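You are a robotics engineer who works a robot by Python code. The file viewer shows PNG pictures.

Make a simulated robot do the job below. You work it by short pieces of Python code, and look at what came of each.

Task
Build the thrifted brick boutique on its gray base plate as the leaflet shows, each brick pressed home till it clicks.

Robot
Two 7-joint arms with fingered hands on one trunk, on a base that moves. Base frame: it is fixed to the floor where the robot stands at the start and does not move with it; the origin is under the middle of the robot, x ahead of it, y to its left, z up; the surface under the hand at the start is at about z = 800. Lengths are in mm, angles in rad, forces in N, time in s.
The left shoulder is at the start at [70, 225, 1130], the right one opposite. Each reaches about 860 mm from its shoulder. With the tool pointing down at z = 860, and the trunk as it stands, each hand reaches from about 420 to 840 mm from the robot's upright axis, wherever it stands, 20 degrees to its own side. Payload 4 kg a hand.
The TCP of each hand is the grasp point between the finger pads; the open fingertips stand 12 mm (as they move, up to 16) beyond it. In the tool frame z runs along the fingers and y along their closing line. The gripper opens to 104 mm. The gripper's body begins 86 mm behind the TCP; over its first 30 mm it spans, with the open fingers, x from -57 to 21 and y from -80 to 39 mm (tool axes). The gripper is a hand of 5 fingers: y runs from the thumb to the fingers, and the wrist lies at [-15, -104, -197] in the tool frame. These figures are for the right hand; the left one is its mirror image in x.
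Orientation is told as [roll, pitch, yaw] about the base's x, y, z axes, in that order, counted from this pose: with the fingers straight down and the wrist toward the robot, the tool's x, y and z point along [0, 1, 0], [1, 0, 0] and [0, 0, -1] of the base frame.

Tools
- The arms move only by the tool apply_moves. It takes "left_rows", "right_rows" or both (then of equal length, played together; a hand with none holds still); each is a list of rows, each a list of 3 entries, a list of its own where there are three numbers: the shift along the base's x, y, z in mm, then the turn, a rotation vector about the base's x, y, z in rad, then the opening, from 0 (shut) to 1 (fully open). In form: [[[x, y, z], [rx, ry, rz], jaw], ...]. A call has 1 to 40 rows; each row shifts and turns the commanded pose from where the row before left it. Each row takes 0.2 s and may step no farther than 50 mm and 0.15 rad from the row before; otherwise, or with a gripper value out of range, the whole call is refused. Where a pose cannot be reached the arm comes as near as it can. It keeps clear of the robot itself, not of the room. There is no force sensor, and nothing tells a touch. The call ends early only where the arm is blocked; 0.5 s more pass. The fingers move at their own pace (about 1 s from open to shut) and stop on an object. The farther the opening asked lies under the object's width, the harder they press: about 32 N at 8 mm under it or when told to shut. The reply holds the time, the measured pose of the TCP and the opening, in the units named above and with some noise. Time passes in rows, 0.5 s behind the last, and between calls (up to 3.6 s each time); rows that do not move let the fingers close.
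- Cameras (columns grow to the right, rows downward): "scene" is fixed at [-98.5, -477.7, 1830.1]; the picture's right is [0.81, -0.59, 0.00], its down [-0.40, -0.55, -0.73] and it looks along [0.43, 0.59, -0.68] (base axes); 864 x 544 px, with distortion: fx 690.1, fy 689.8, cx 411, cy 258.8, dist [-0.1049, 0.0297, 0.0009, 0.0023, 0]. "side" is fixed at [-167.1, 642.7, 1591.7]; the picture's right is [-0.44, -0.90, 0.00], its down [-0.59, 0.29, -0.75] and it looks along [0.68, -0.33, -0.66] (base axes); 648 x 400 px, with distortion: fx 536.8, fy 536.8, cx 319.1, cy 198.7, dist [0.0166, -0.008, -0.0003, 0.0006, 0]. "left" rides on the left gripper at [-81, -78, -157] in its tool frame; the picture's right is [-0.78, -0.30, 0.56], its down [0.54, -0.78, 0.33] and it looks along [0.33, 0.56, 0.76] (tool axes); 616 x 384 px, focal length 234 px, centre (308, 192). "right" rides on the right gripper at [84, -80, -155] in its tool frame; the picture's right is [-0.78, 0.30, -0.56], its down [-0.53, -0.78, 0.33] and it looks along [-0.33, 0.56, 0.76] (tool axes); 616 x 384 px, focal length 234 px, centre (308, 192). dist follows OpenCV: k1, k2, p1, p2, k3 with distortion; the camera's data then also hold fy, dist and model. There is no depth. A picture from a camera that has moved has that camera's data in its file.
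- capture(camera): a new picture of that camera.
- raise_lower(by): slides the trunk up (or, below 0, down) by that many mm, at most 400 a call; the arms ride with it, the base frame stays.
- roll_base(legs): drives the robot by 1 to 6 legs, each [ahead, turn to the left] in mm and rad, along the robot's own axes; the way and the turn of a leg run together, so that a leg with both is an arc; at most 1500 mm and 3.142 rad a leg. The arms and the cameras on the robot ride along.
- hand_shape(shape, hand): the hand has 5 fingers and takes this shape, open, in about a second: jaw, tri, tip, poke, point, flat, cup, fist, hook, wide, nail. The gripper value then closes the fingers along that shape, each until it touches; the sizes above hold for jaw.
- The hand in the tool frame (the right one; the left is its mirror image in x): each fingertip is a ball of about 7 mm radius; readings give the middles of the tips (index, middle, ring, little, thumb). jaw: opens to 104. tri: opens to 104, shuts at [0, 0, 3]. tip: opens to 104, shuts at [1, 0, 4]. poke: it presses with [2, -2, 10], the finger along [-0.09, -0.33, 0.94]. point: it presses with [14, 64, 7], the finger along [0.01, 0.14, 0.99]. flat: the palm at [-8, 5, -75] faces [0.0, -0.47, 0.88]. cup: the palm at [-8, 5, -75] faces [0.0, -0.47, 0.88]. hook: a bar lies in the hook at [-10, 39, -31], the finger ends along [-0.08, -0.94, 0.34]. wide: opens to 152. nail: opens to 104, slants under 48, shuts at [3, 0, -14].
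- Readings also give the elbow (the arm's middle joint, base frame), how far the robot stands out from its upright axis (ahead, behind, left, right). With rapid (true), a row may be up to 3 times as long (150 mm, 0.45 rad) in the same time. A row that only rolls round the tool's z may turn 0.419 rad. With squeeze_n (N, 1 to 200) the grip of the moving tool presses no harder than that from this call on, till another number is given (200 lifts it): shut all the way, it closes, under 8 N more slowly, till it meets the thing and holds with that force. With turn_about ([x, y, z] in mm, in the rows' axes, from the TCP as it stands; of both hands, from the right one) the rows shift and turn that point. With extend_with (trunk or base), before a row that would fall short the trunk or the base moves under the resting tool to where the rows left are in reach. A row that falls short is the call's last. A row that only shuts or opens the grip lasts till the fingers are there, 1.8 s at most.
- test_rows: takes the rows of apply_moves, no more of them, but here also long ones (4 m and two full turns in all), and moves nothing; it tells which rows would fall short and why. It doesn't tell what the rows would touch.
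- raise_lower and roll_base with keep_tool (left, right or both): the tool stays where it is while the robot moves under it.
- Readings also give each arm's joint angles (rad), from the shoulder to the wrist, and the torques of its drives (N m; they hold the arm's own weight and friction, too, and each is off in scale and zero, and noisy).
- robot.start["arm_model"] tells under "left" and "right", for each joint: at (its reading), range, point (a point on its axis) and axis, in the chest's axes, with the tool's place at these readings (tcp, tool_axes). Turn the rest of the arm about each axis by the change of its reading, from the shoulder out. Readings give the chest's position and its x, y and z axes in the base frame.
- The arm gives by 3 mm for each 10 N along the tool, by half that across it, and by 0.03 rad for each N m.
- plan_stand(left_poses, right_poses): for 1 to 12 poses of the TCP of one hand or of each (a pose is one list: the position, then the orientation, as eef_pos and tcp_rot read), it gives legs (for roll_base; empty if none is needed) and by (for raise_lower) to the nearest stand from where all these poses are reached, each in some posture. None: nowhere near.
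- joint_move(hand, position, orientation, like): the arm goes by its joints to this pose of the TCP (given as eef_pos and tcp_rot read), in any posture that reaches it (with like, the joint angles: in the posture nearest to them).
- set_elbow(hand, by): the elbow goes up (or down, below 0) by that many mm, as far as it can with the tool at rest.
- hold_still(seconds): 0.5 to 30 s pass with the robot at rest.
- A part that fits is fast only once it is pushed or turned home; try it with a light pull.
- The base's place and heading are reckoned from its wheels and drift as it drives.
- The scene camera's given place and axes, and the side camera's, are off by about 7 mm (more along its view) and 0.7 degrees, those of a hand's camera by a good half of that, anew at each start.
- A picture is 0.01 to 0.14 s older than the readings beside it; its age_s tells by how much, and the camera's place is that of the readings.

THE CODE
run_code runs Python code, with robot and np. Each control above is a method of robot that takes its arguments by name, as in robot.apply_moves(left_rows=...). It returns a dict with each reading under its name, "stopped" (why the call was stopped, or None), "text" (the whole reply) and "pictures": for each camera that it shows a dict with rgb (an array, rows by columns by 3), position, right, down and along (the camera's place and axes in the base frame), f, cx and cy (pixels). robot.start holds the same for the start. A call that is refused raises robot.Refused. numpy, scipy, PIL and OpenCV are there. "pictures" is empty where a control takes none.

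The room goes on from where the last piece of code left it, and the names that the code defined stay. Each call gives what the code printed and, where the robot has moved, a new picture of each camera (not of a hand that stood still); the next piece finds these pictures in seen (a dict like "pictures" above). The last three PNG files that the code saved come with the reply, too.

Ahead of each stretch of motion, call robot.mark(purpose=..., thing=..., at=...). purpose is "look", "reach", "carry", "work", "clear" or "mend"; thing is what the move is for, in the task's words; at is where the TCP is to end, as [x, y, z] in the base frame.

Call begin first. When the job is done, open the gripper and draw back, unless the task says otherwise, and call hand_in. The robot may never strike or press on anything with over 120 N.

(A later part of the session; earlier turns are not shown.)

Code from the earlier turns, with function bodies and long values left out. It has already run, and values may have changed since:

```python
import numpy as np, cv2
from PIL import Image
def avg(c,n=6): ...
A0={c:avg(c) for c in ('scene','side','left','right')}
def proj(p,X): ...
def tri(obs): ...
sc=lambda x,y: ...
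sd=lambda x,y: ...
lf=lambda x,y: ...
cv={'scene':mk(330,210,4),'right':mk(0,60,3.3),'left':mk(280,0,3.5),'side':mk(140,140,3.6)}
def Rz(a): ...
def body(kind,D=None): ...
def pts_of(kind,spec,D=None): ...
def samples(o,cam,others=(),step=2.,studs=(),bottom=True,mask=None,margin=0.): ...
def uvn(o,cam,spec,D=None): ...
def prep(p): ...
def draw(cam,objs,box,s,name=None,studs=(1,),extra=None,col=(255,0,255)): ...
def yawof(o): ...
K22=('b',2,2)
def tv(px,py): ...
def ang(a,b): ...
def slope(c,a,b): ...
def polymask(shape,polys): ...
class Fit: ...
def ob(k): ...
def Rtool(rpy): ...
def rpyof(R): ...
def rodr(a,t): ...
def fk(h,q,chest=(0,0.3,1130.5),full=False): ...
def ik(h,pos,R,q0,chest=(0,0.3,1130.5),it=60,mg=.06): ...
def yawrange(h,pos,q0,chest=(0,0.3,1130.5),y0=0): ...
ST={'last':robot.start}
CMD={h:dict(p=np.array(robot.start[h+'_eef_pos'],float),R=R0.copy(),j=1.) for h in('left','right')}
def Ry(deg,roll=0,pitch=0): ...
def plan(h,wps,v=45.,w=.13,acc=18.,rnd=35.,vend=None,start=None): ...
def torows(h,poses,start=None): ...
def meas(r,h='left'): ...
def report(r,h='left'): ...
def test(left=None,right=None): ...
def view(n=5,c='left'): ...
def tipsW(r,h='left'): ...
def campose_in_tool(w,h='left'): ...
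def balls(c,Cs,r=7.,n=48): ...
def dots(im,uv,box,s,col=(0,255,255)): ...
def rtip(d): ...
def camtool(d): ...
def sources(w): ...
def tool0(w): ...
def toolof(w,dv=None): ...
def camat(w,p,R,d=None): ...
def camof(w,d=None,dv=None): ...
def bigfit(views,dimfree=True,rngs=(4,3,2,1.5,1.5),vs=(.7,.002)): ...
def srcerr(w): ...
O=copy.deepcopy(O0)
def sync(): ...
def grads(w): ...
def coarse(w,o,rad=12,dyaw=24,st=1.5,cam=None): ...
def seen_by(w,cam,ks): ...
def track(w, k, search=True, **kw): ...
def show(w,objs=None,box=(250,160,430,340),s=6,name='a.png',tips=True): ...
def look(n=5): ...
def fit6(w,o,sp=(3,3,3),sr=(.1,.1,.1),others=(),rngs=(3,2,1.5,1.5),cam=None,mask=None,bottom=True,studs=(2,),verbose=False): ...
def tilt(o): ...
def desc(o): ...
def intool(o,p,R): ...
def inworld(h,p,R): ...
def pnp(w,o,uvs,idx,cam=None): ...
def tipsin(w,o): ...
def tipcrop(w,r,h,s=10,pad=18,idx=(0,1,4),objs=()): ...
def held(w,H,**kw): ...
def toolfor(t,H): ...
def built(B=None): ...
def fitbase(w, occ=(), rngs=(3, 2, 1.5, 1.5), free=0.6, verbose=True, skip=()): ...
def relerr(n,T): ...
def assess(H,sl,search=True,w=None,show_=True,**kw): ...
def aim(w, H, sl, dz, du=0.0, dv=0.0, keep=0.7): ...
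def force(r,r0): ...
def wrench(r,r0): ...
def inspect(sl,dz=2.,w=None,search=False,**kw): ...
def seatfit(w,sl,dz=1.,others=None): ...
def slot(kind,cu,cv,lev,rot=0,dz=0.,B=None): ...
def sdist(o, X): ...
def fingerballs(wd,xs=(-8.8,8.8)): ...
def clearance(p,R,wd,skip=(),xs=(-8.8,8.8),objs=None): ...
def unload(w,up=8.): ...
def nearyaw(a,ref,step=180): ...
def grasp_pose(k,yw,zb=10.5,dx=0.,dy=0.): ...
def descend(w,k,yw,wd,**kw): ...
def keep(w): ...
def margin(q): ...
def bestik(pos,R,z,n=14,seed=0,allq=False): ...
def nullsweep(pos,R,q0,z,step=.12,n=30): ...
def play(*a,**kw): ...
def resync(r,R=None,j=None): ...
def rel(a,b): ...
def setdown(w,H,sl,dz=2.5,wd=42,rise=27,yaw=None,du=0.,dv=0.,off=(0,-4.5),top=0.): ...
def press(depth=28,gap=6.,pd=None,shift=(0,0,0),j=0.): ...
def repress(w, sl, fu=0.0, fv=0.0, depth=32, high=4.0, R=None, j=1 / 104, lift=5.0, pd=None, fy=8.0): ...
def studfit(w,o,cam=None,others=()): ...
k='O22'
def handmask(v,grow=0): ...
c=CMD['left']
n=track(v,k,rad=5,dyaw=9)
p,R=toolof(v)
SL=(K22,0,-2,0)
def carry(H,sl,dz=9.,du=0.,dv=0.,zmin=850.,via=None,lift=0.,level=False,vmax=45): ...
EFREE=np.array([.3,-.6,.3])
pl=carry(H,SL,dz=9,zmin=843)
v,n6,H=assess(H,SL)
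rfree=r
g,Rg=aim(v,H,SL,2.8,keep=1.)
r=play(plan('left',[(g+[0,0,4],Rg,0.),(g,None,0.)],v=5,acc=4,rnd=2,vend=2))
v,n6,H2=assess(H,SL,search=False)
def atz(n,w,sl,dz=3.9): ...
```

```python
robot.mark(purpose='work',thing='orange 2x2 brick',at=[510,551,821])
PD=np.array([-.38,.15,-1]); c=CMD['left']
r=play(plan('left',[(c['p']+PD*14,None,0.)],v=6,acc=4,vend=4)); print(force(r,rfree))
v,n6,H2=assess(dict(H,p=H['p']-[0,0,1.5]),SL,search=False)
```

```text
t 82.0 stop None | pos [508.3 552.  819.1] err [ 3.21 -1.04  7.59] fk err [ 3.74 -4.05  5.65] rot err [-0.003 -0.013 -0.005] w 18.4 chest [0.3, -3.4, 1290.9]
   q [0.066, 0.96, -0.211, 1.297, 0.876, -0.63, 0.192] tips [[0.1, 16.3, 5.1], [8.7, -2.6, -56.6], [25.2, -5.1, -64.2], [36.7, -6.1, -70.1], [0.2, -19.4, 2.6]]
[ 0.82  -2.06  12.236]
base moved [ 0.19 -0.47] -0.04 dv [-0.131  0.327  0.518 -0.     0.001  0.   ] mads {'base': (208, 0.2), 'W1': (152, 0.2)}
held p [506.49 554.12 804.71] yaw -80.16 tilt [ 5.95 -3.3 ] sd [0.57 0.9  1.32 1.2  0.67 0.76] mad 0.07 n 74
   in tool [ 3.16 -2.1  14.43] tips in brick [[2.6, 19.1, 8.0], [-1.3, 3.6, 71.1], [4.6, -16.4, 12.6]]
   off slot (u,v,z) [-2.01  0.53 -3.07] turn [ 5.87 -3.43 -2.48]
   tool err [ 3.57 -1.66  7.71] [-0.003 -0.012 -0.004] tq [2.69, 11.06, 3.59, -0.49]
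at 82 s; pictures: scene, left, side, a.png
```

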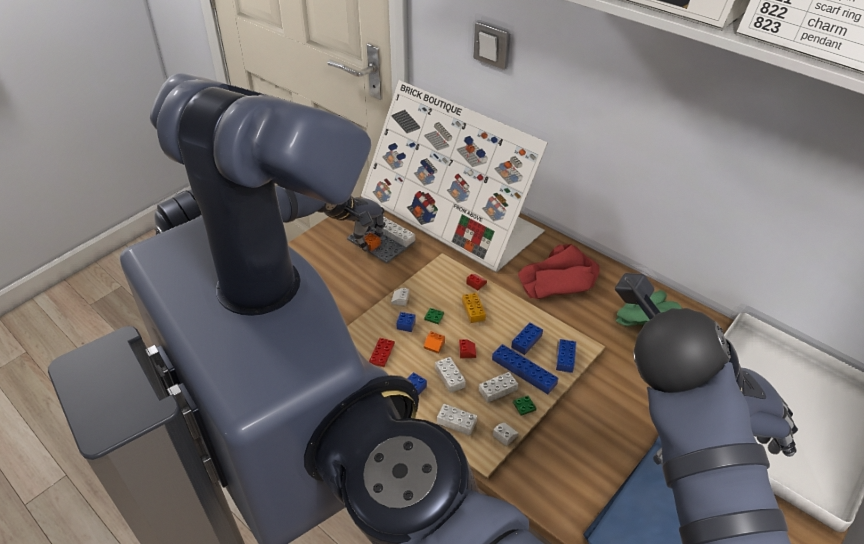

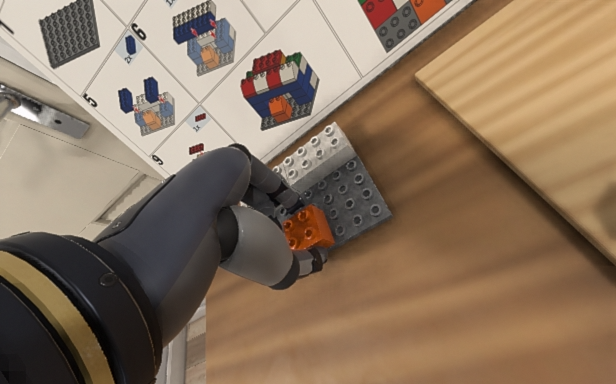

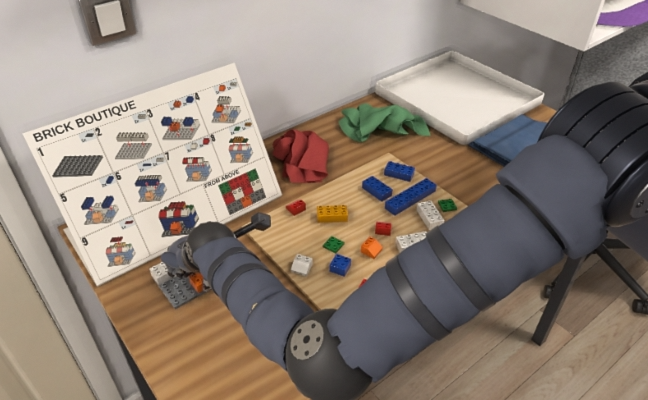

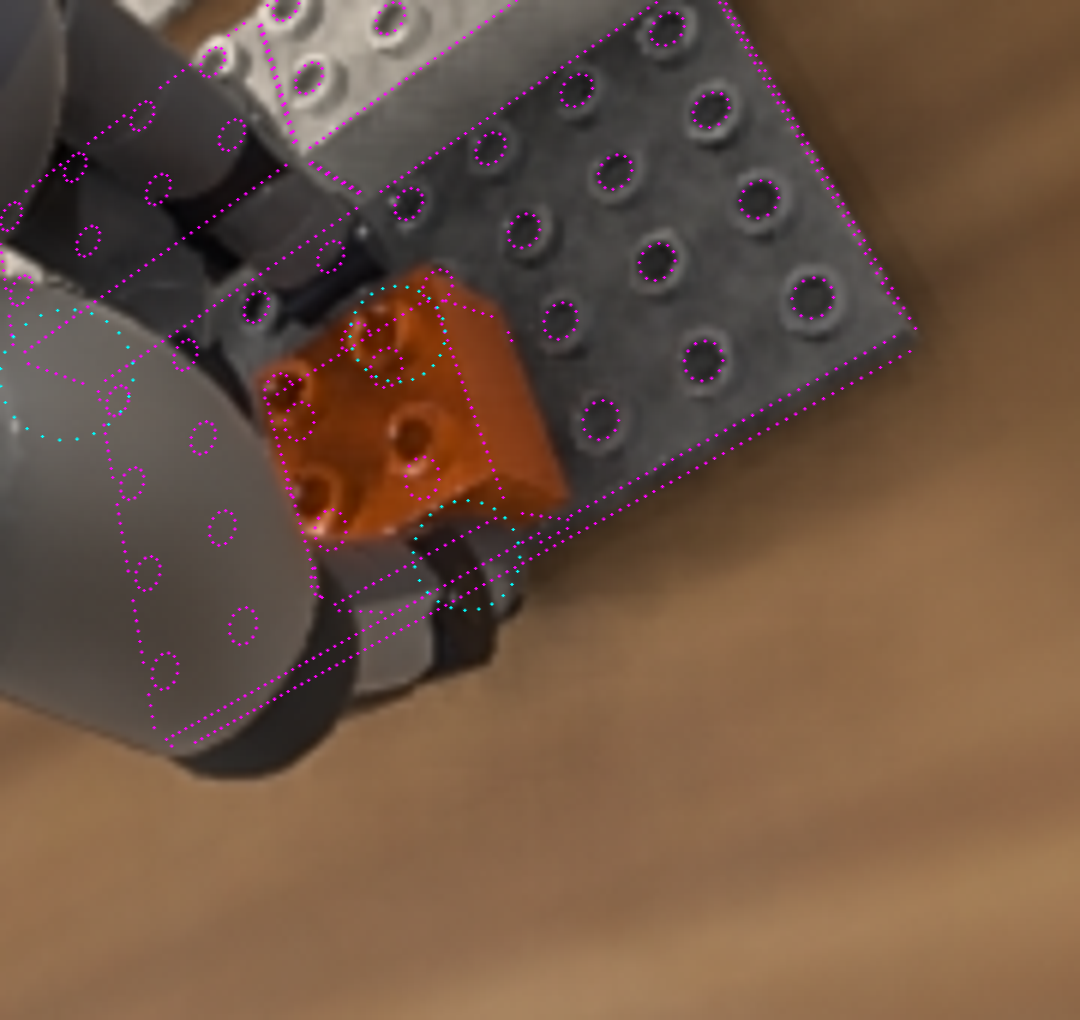

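```python
def letgo(w,sl,wd=42,yaw=None,off=(0,0),top=0.,unl=True):
    c=CMD['left']; p,_=toolof(w); g=p-EFREE if unl else c['p']; Rg=c['R']; j=c['j']
    ps=(plan('left',[(g,None,j)],v=8,acc=6,vend=4) if np.linalg.norm(g-c['p'])>1.5 else [])+[(g,Rg,wd/104)]
    T=slot(*sl); yw=yaw if yaw is not None else nearyaw(yawof(T),np.degrees(rpyof(Rg))[2],90); Rp=Ry(yw)
    q=T['p']+Rp[:,0]*off[0]+Rp[:,1]*off[1]-EFREE; q[2]=T['p'][2]+body(T['kind'])[4]+4+4.4+11+6-EFREE[2]+top
    ps+=plan('left',[(np.r_[g[:2],max(q[2]-8,g[2]+1)],None,wd/104),(q,Rp,wd/104)],v=20,acc=10,rnd=5,start=dict(p=g,R=Rg,j=wd/104))
    return play(ps)
r=letgo(v,SL,wd=46,off=(0,-1)); rfree=r; v,n6=inspect(SL,4); atz(n6,v,SL)
```

```text
t 84.6 stop None | pos [504.7 552.8 852.1] err [-0.43  0.38  0.71] fk err [-0.13 -0.56  0.2 ] rot err [ 0.001 -0.003  0.002] w 45.9 chest [0.5, 0.9, 1291.7]
   q [0.052, 1.031, -0.187, 1.386, 0.915, -0.73, 0.227] tips [[-0.2, 29.7, 4.0], [9.2, -4.0, -47.1], [25.0, -7.2, -55.9], [36.8, -8.1, -61.5], [0.8, -31.1, 3.1]]
base moved [0.21 0.12] 0.39 dv [-0.147 -0.084  1.038  0.    -0.    -0.   ] mads {'base': (273, 0.54), 'W1': (172, 0.6), 'W2': (9, 0.68)}
brick p [507.63 552.43 811.66] yaw -83.50 tilt [-8.26  6.03] sd [0.5  0.64 1.04 0.76 0.71 0.6 ] mad 0.45 n 168
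   off slot (u,v,z) [-0.26  1.06  3.88] turn [-7.91  6.48 -5.93]
   tips in brick [[-6.4, 20.7, 40.3], [-17.5, -20.8, 84.9], [-1.1, -39.4, 32.9]] tool err [-0.69 -0.8   1.56]
   if it rests at 3.9 : [-0.25  1.05  3.9 ]
at 85 s; pictures: scene, left, side, a.png
```

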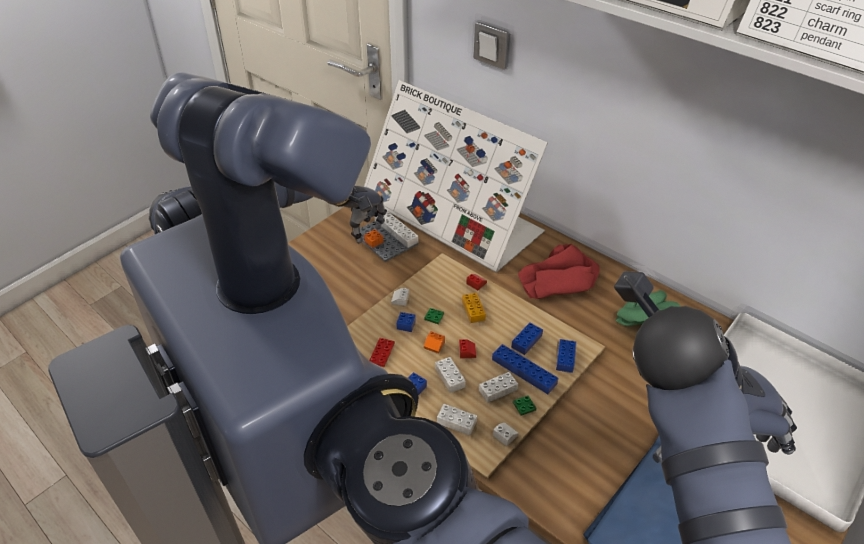

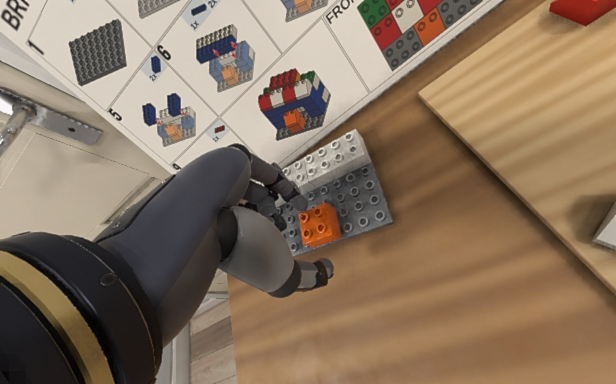

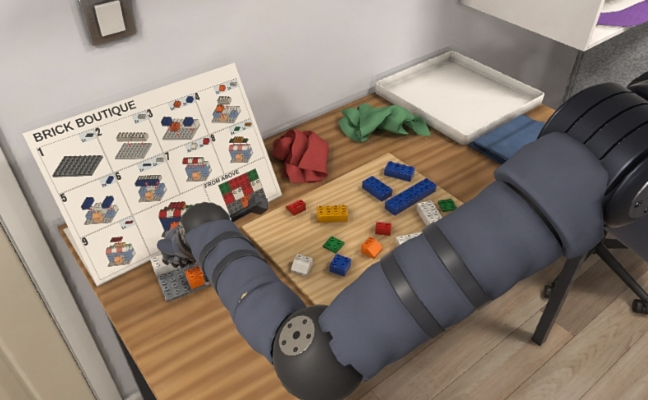

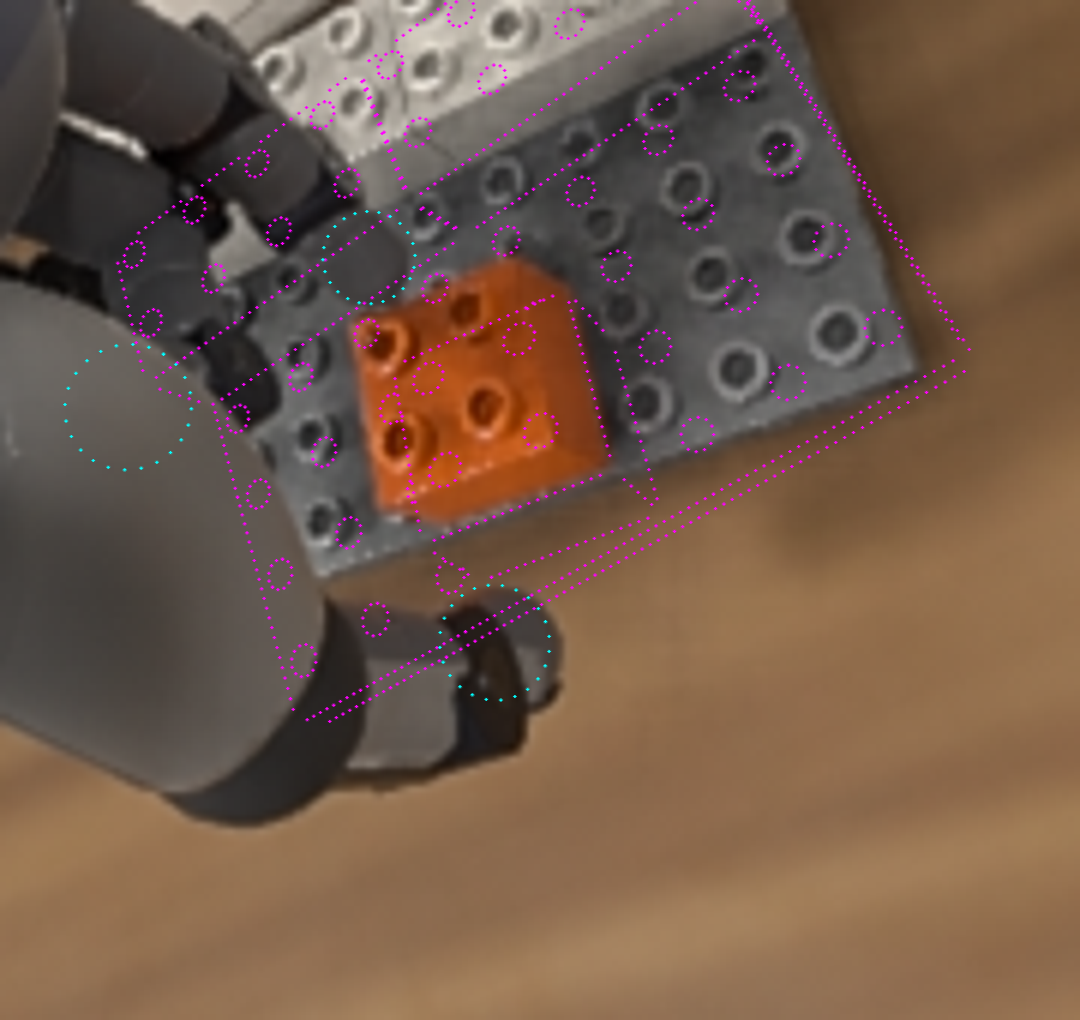

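```python
def refind_base(w,occ=(),rad=24,dyaw=18):
    # coarse search on the plate and what is built on it
    cam=camof(w); gx,gy=grads(w); best=(-1,None); m=w['mask']; B0=O['base']; g=np.arange(-rad,rad+.01,1.5); D=np.stack(np.meshgrid(g,g),-1).reshape(-1,2)
    for a in np.radians(np.arange(-dyaw,dyaw+.01,1.5)):
        B=dict(B0,R=Rz(a)@B0['R']); obs=[B]+built(B); Ws=[];ns=[]
        for q in obs:
            sp=samples(q,cam,obs,step=3.,studs=(2,),bottom=False,mask=m)
            if len(sp): Ws.append(pts_of(q['kind'],sp)[0]@q['R'].T+q['p']); ns.append(uvn(q,cam,sp)[1])
        W=np.vstack(Ws); n=np.vstack(ns)
        uv=proj(cam,(W[None]+np.c_[D,np.zeros(len(D))][:,None]).reshape(-1,3)).reshape(len(D),-1,2); k_=np.clip(uv.round().astype(int),0,[615,383])
        s=np.minimum(np.linalg.norm(gx[k_[...,1],k_[...,0]]*n[None,:,:1]+gy[k_[...,1],k_[...,0]]*n[None,:,1:],axis=2),20); s=np.where(m[k_[...,1],k_[...,0]],5,s).mean(1); i=s.argmax()
        if s[i]>best[0]: best=(s[i],dict(B,p=B['p']+np.r_[D[i],0]))
    O['base']=best[1]; print('base ->',O['base']['p'],yawof(O['base']))
print(O['base']['p'],yawof(O['base'])); v.pop('dv'); refind_base(v); fitbase(v,[slot(*SL,dz=4)],free=3)
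v,n6=inspect(SL,4,w=v); atz(n6,v,SL); print(O['base']['p'],yawof(O['base']))
s1=view(6,'scene'); s2=view(6,'side')
a=draw(camof(s2),[n6,O['base']]+built(),(135,225,235,315),7,studs=()); b=draw(camof(s1),[n6,O['base']]+built(),(340,190,440,280),7,studs=())
Image.fromarray(np.hstack([a,b])).save('b.png')
# the leaflet's foot line
LB=tri([(camof(A0['scene']),sc(55,630)),(camof(A0['side']),sd(329,922)),(camof(A0['left']),lf(475,842))])[0]; LR=tri([(camof(A0['scene']),sc(730,1008)),(camof(A0['left']),lf(987,322)),(camof(A0['right']),cv['right'](345,70))])[0]; LT=tri([(camof(A0['scene']),sc(246,50)),(camof(A0['side']),sd(30,314)),(camof(A0['left']),lf(32,510))])[0]
LN=np.cross(LR-LB,LT-LB); LN/=np.linalg.norm(LN); LN*=np.sign(-LN[0]); print(LB,LR,LT,LN)
print('plate corners to leaflet plane',((body(O['base']['kind'])[0]@O['base']['R'].T+O['base']['p']-LB)@LN).round())
```

```text
[537.857 559.079 800.676] -77.11930321463961
base -> [549.857 559.079 800.676] -87.6193032146396
base moved [0.21 0.13] -0.1 dv [-0.006 -0.004 -0.288  0.     0.001  0.   ] mads {'base': (279, 0.14), 'W1': (177, 0.22), 'W2': (31, 0.46)}
base moved [0. 0.] -0.0 dv [-0.003 -0.002 -0.288  0.     0.001 -0.   ] mads {'base': (279, 0.14), 'W1': (177, 0.22), 'W2': (31, 0.46)}
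brick p [517.98 557.51 811.91] yaw -87.87 tilt [ 1.1  -0.09] sd [0.35 0.29 0.59 0.45 0.48 0.35] mad 0.14 n 164
   off slot (u,v,z) [ 0.42 -0.13  4.13] turn [ 1.1  -0.09 -0.15]
   tips in brick [[0.2, 16.3, 35.5], [-2.9, -17.6, 87.2], [10.2, -43.6, 37.4]] tool err [-0.55 -0.72  0.23]
   if it rests at 3.9 : [ 0.29 -0.02  3.9 ]
[550.069 559.21  800.676] -87.72435238968268
[590.39  728.204 807.693] [679.075 318.136 806.136] [ 737.923  760.737 1065.083] [-0.843 -0.184  0.506]
plate corners to leaflet plane [ 93.  11.  15.  96. 112.  31.  34. 115.]
at 85 s; pictures: a.png, b.png
```

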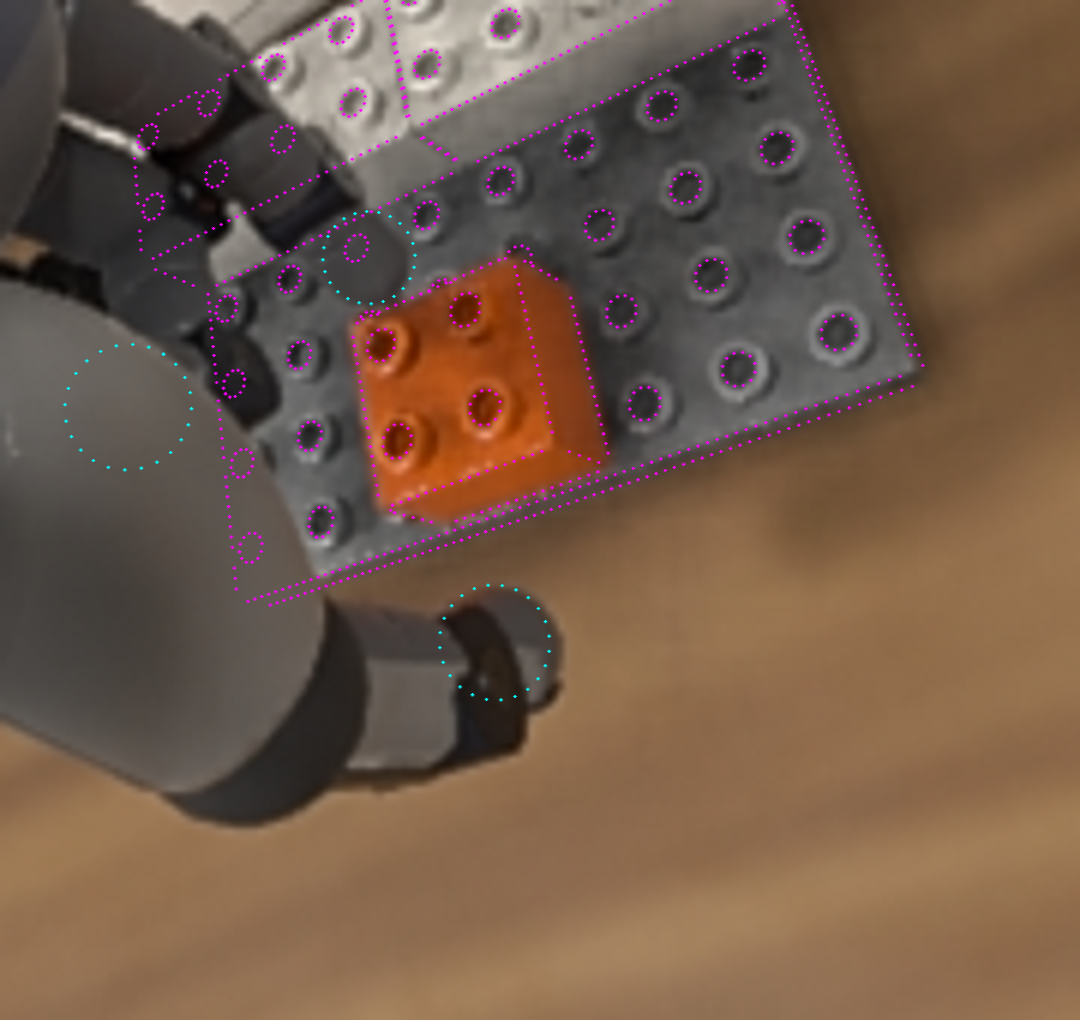

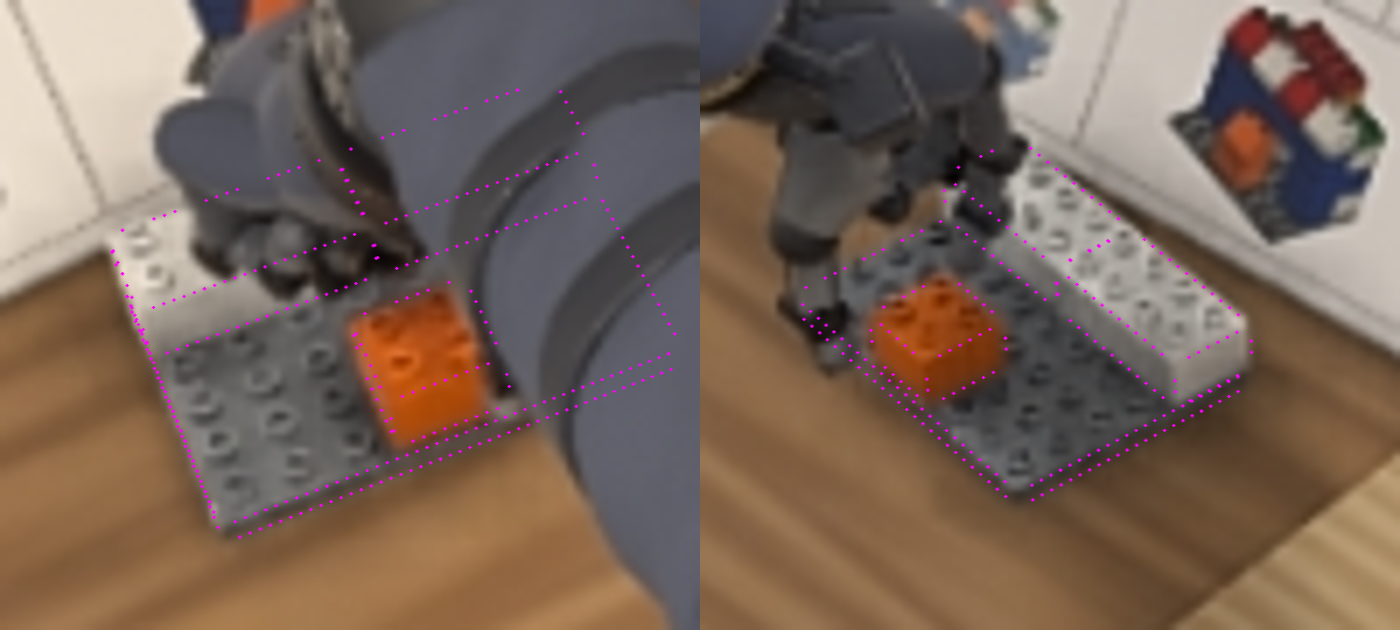

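```python
import os
import inspect as _insp, types
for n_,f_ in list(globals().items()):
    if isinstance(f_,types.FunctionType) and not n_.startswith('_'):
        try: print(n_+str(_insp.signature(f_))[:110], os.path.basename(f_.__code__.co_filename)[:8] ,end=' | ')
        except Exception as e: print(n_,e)
```

```text
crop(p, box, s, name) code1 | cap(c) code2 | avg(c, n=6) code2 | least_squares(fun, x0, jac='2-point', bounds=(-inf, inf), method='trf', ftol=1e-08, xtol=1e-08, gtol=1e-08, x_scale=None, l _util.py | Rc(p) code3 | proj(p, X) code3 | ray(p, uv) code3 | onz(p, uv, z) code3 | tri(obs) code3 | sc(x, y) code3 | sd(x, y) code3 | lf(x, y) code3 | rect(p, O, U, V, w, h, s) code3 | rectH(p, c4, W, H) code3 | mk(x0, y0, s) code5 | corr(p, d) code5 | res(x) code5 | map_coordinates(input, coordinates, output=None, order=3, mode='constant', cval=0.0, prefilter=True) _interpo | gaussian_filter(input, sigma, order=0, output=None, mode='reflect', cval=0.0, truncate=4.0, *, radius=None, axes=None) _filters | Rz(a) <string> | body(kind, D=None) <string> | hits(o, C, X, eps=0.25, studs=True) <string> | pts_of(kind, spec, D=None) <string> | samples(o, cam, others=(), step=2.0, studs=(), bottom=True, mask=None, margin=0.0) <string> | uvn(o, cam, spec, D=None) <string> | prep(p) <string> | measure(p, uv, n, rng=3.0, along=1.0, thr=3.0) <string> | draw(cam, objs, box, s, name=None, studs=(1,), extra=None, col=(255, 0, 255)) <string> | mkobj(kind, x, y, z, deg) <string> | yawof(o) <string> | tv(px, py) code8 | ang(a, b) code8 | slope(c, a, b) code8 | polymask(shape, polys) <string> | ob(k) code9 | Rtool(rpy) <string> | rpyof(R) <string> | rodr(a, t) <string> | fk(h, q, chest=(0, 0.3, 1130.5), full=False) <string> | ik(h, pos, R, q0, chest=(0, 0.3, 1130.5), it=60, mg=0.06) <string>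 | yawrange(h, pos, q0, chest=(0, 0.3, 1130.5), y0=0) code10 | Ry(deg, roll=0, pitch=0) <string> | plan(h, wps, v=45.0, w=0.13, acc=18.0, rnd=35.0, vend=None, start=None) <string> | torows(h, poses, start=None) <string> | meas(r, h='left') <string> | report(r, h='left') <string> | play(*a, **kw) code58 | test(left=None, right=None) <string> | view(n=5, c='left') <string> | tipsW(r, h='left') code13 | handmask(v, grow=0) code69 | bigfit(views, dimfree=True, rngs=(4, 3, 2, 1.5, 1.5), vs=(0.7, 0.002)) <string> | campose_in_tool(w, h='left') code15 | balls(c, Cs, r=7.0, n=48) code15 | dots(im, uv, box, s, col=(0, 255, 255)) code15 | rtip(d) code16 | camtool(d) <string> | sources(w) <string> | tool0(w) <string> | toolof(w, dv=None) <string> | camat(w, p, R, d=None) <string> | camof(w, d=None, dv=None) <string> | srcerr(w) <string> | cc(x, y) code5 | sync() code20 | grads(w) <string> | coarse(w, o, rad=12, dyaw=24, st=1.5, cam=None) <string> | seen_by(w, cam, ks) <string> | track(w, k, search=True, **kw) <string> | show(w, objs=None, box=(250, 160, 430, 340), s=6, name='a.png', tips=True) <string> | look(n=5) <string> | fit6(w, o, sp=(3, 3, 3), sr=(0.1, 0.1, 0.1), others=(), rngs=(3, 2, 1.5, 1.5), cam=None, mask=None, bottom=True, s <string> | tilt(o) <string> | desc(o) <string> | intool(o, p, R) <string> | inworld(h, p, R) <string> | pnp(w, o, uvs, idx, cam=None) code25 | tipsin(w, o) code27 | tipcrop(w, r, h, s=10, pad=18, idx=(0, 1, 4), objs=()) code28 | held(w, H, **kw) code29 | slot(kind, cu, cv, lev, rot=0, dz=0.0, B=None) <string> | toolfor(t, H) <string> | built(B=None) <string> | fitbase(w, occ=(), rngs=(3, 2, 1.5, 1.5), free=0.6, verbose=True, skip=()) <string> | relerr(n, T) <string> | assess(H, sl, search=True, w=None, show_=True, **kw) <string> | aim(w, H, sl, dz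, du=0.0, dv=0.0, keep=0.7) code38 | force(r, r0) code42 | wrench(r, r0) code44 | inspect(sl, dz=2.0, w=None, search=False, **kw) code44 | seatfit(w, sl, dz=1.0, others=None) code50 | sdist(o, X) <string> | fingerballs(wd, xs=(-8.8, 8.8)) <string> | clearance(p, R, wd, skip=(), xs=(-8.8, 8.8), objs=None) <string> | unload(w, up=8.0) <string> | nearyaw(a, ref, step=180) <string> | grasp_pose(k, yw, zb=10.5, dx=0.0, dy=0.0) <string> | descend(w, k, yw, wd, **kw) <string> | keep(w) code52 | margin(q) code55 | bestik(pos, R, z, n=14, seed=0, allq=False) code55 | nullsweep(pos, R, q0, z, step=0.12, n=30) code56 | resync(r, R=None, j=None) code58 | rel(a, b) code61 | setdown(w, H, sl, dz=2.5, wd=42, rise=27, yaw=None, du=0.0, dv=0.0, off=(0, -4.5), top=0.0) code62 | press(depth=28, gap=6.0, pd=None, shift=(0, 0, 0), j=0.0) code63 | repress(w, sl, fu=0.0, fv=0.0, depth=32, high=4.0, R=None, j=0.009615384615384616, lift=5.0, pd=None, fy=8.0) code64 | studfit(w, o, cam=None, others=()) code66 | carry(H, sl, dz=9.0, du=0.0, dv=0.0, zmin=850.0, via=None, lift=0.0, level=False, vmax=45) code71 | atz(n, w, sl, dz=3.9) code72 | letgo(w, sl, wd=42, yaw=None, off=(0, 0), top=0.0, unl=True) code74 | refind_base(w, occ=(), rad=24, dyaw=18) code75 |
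at 85 s; pictures: none, as the robot has not moved
```

```python
print(ST['last']['text'])
s_=avg('scene',4); d_=avg('side',4)
Image.fromarray(s_['rgb']).resize((1296,816),Image.BICUBIC).save('a.png'); Image.fromarray(d_['rgb']).resize((1296,800),Image.BICUBIC).save('b.png')
v=look(); Image.fromarray(v['rgb']).resize((1232,768),Image.BICUBIC).save('c.png')
```

```text
t: 84.6
left_eef_pos: [504.7, 552.8, 852.1]
left_tcp_rot: [0.0, -0.003, 0.22]
left_gripper_width: 45.9
left_shape: tip
left_fingertips: [[-0.2, 29.7, 4.0], [9.2, -4.0, -47.1], [25.0, -7.2, -55.9], [36.8, -8.1, -61.5], [0.8, -31.1, 3.1]]
left_joint angles: [0.052, 1.031, -0.187, 1.386, 0.915, -0.73, 0.227]
left_joint torques: [8.5, 14.3, 8.09, 2.91, 0.0, 0.73, 0.09]
left_elbow: [98.8, 502.7, 1121.5]
right_eef_pos: [381.1, -331.7, 1215.6]
right_tcp_rot: [-0.001, 0.0, -0.351]
right_gripper_width: 103.5
right_shape: jaw
right_fingertips: [[6.1, 57.8, 3.6], [-11.1, 58.7, 3.5], [-28.0, 58.6, -0.2], [-42.8, 57.3, -19.0], [0.9, -59.0, 2.1]]
right_joint angles: [1.82, 1.485, -1.286, 2.45, -1.772, 1.716, -1.902]
right_joint torques: [7.85, -2.36, 4.26, -5.28, -0.75, 0.07, 0.2]
right_elbow: [112.0, -550.7, 1306.4]
left joints allow a turn about the tool's z of: [1.396, -2.443]
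trunk travel left (down, up): [-786.0, 154.0]
robot x, y, heading: [0.8, -1.5, -0.0]
stands out: [558.0, 270.0, 618.0, 620.0]
chest position: [0.5, 0.9, 1291.7]
chest axes: [[1.0, 0.0, -0.0001], [0.0, 1.0, -0.0001], [0.0001, 0.0001, 1.0]]
at 85 s; pictures: a.png, b.png, c.png
```

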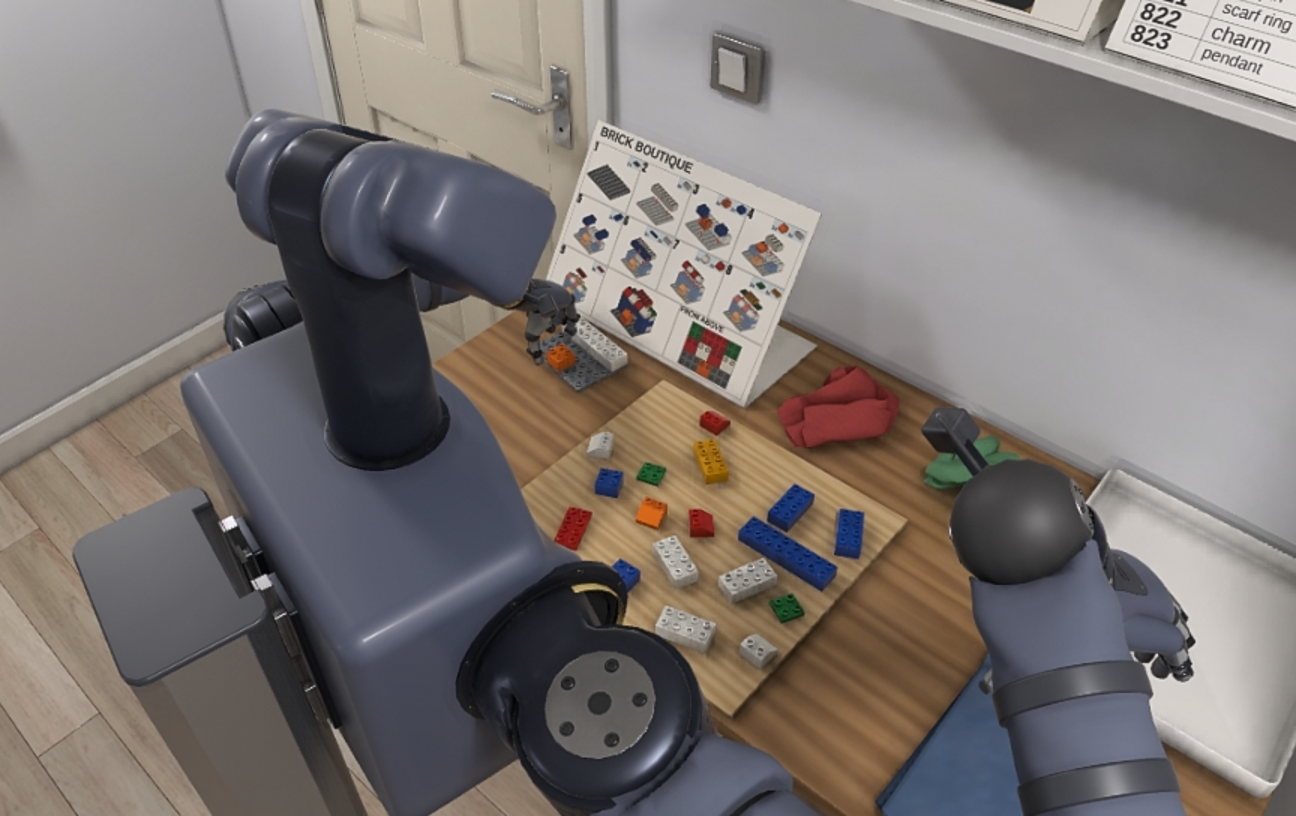

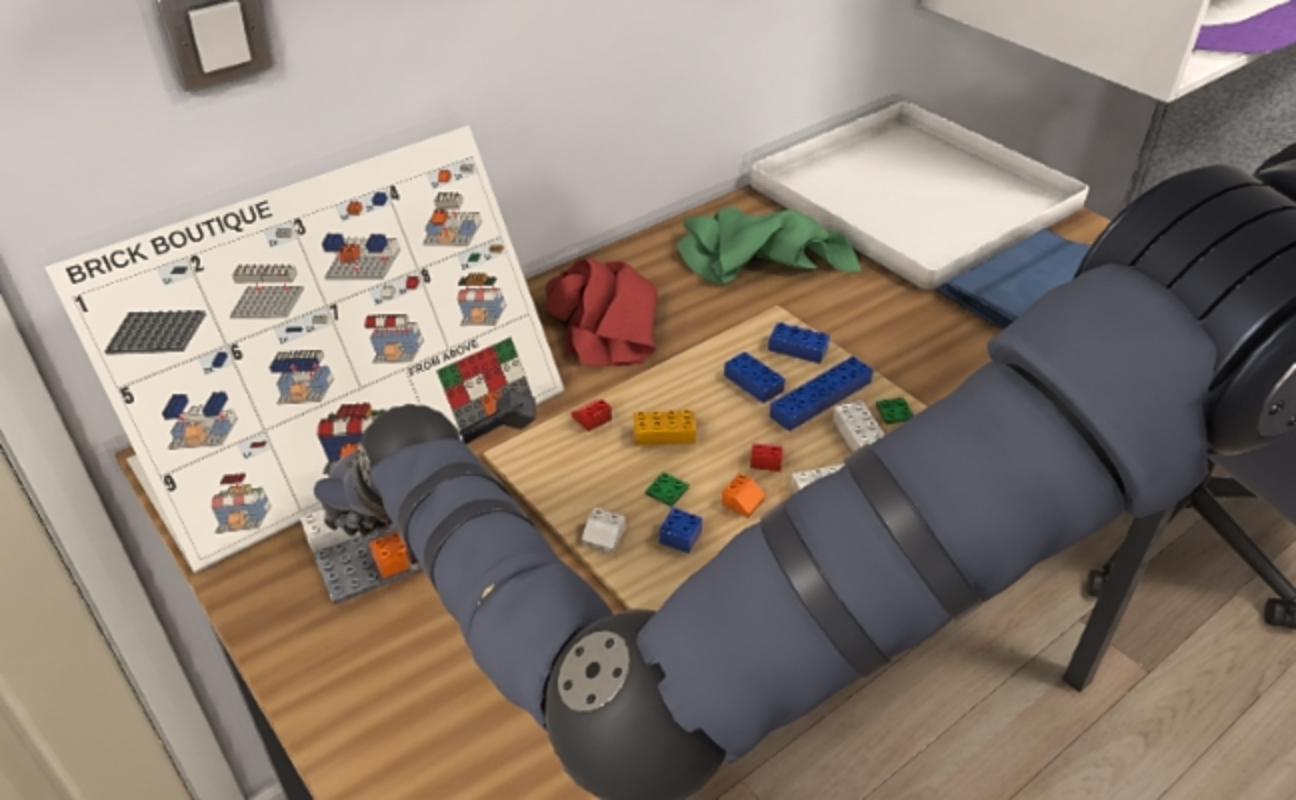

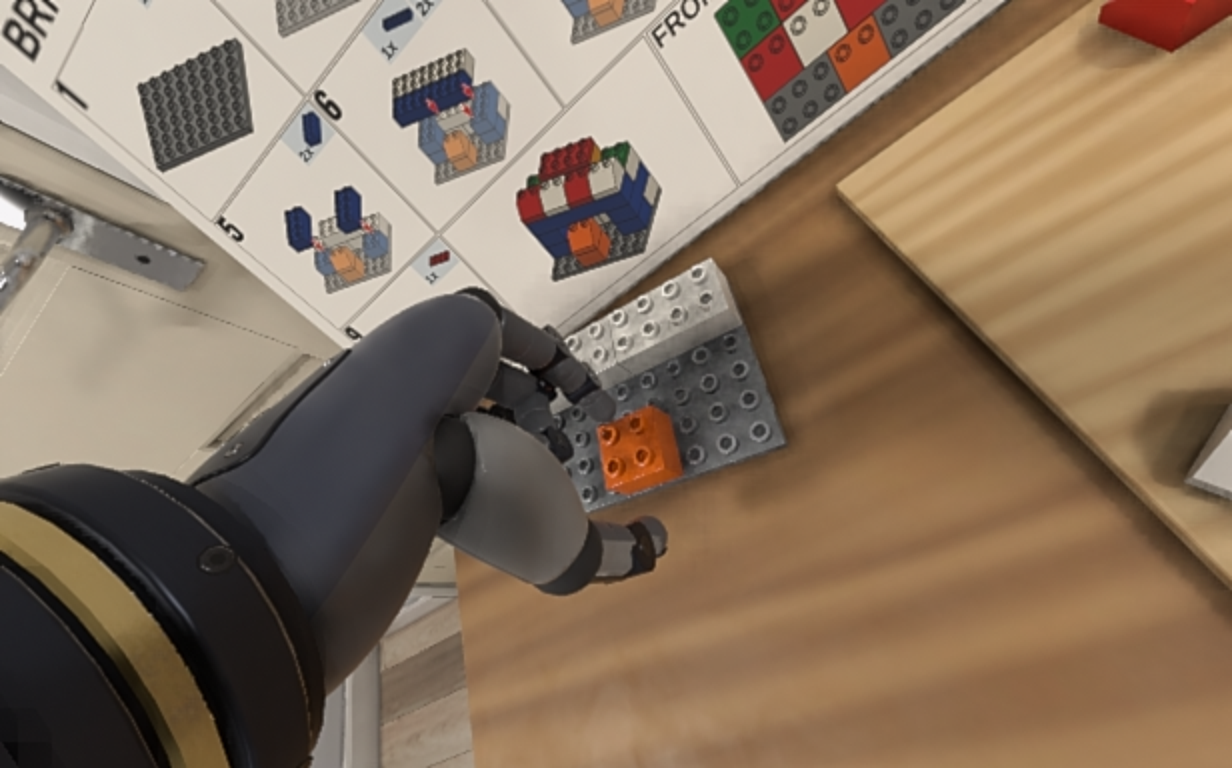

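```python
print(LB,LN,EFREE,PD,SL)
T=slot(*SL); R=Ry(yawof(O['base'])+90); q=T['p']-EFREE-R[:,1]*0.; zc=T['p'][2]+18.5+4.4+6.5+4; q[2]=zc+4+7
print(T['p'],zc,q,CMD['left']['p'])
robot.mark(purpose='work',thing='orange 2x2 brick',at=[float(a) for a in (T['p'][0],T['p'][1],zc)])
ps=plan('left',[(q+[0,0,1],R,0.2)],v=10,acc=6,vend=3)+[(q+[0,0,1],R,0.)]
r=play(ps); rfree=r
v=look(); show(v,[slot(*SL,dz=4),O['base']]+built(),box=(240,160,420,330),s=6)
```

```text
[590.39  728.204 807.693] [-0.843 -0.184  0.506] [ 0.3 -0.6  0.3] [-0.38  0.15 -1.  ] (('b', 2, 2), 0, -2, 0)
[518.094 557.939 807.776] 841.1756837453489 [517.794 558.539 852.176] [505.126 552.422 851.392]
t 87.4 stop None | pos [517.1 558.1 852.9] err [-0.69 -0.44 -0.28] fk err [ 0.84 -0.02  0.37] rot err [ 0.003 -0.004  0.001] w 0.3 chest [0.5, 0.9, 1291.7]
   q [0.161, 1.031, -0.246, 1.255, 1.175, -0.719, -0.166] tips [[-1.7, 4.1, 4.2], [9.0, -3.7, -49.1], [25.4, -7.0, -56.7], [36.0, -7.7, -64.1], [0.0, -6.3, 3.8]]
at 87 s; pictures: scene, left, side, a.png
```

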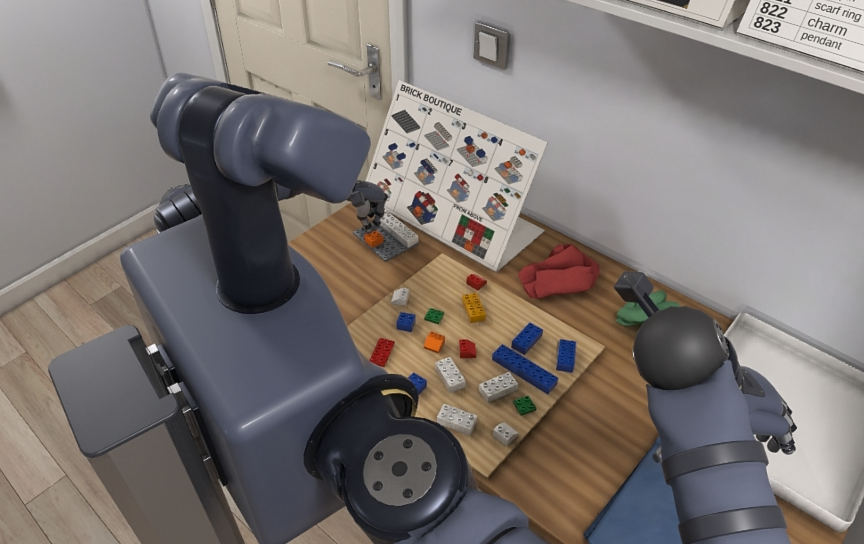

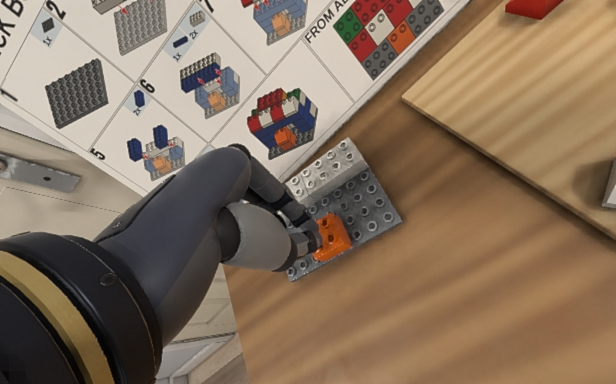

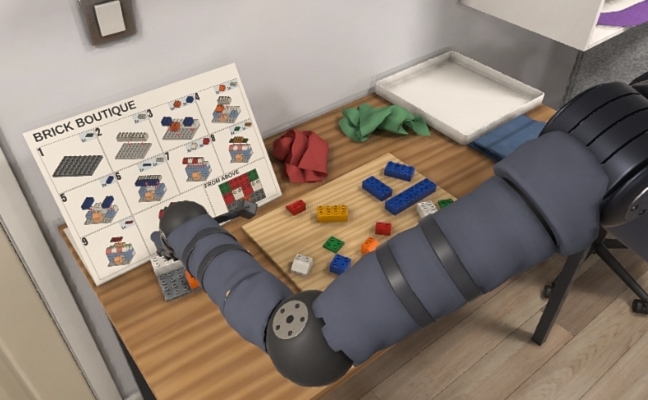

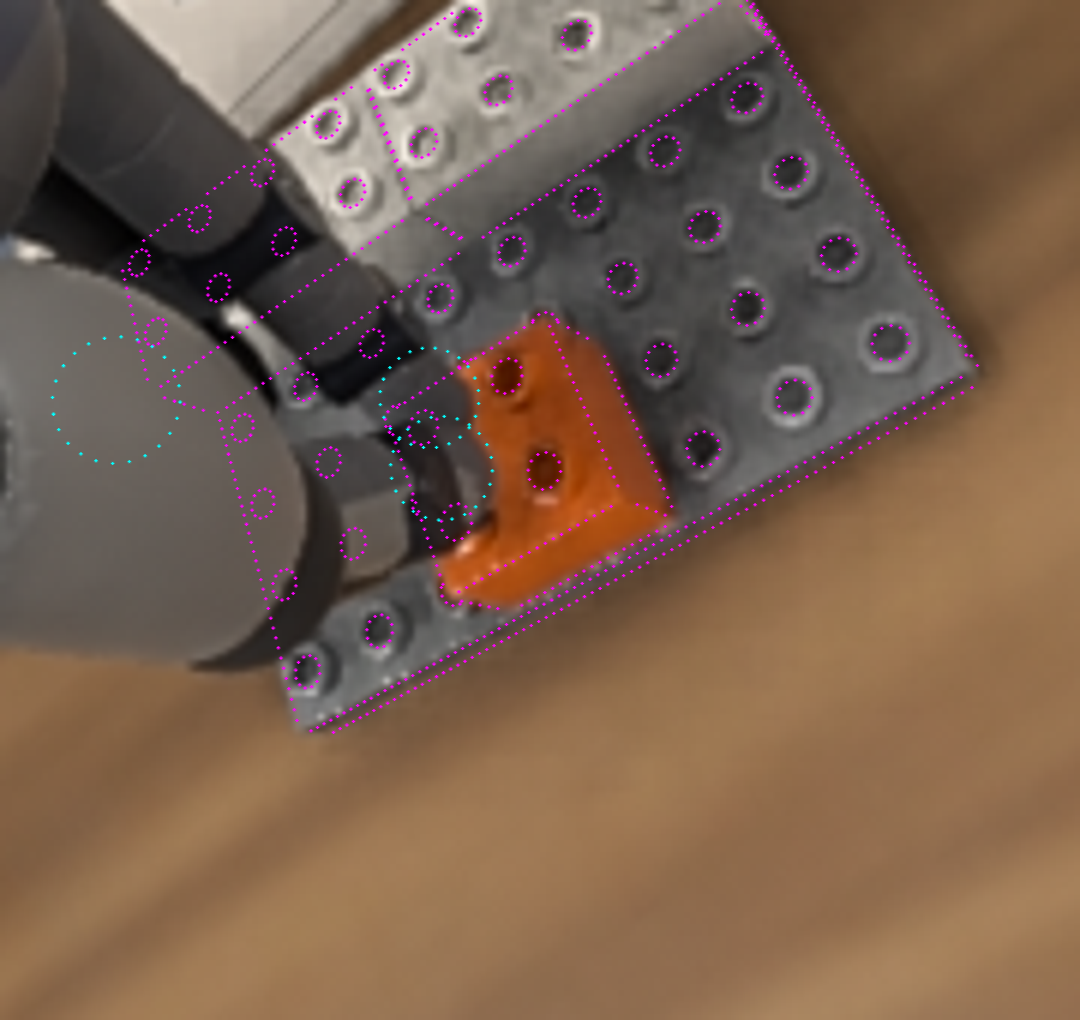

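```python
def tipmid(r,idx=None):
    tp=np.array(r['left_fingertips']); idx=idx or ([0,4] if r['left_shape'] in('tip','nail') else [0,1,4]); return tp[idx].mean(0)
c=CMD['left']; m=tipmid(rfree); p,Rm=toolof(v); e=(p-c['p'])*.7
q=T['p']-R@m-e; q2=np.r_[q[:2],zc+4]; q3=np.r_[q[:2],zc]+np.array([-.40,.13,-1])*21
print(e,q2,q3)
r=play(plan('left',[(np.r_[q[:2],zc+7],None,0),(q2,None,0),(q3,None,0)],v=8,acc=5,rnd=1,vend=5)); print('force',force(r,rfree).round(1))
v,n=inspect(SL,dz=.5); seatfit(v,SL)
```

```text
[ 0.124 -0.517  0.217] [519.036 559.349 845.176] [510.636 562.079 820.176]
t 89.0 stop None | pos [514.5 559.6 839.8] err [ 3.86 -2.48 19.62] fk err [ 3.01 -5.11 16.13] rot err [ 0.007 -0.026  0.003] w 0.3 chest [-3.4, -5.7, 1291.8]
   q [0.159, 1.0, -0.246, 1.201, 1.196, -0.675, -0.227] tips [[-1.0, 6.2, 5.5], [8.6, -1.6, -57.3], [25.1, -5.9, -64.1], [35.9, -5.9, -68.9], [-0.6, -3.2, 2.5]]
force [-2.  -4.7 28.5]
base moved [-0.09 -0.37] 0.1 dv [0.062 0.254 1.47  0.001 0.001 0.   ] mads {'base': (224, 0.13), 'W1': (172, 0.24), 'W2': (9, 0.68)}
brick p [518.09 557.53 808.06] yaw -88.19 tilt [-1.71 -0.16] sd [0.34 0.43 0.92 0.58 0.63 0.42] mad 0.24 n 107
   off slot (u,v,z) [-0.01  0.08  0.28] turn [-1.71 -0.15 -0.57]
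   tips in brick [[-0.5, 2.2, 26.9], [-9.5, -8.9, 89.3], [-0.7, -7.4, 29.4]] tool err [ 4.07 -3.22 20.11]
   seat dz 0.46 tilt [0.2 0.2] mad 0.18 | level: dz 0.25 mad 0.16 n 110
at 89 s; pictures: scene, right, left, side, a.png
```

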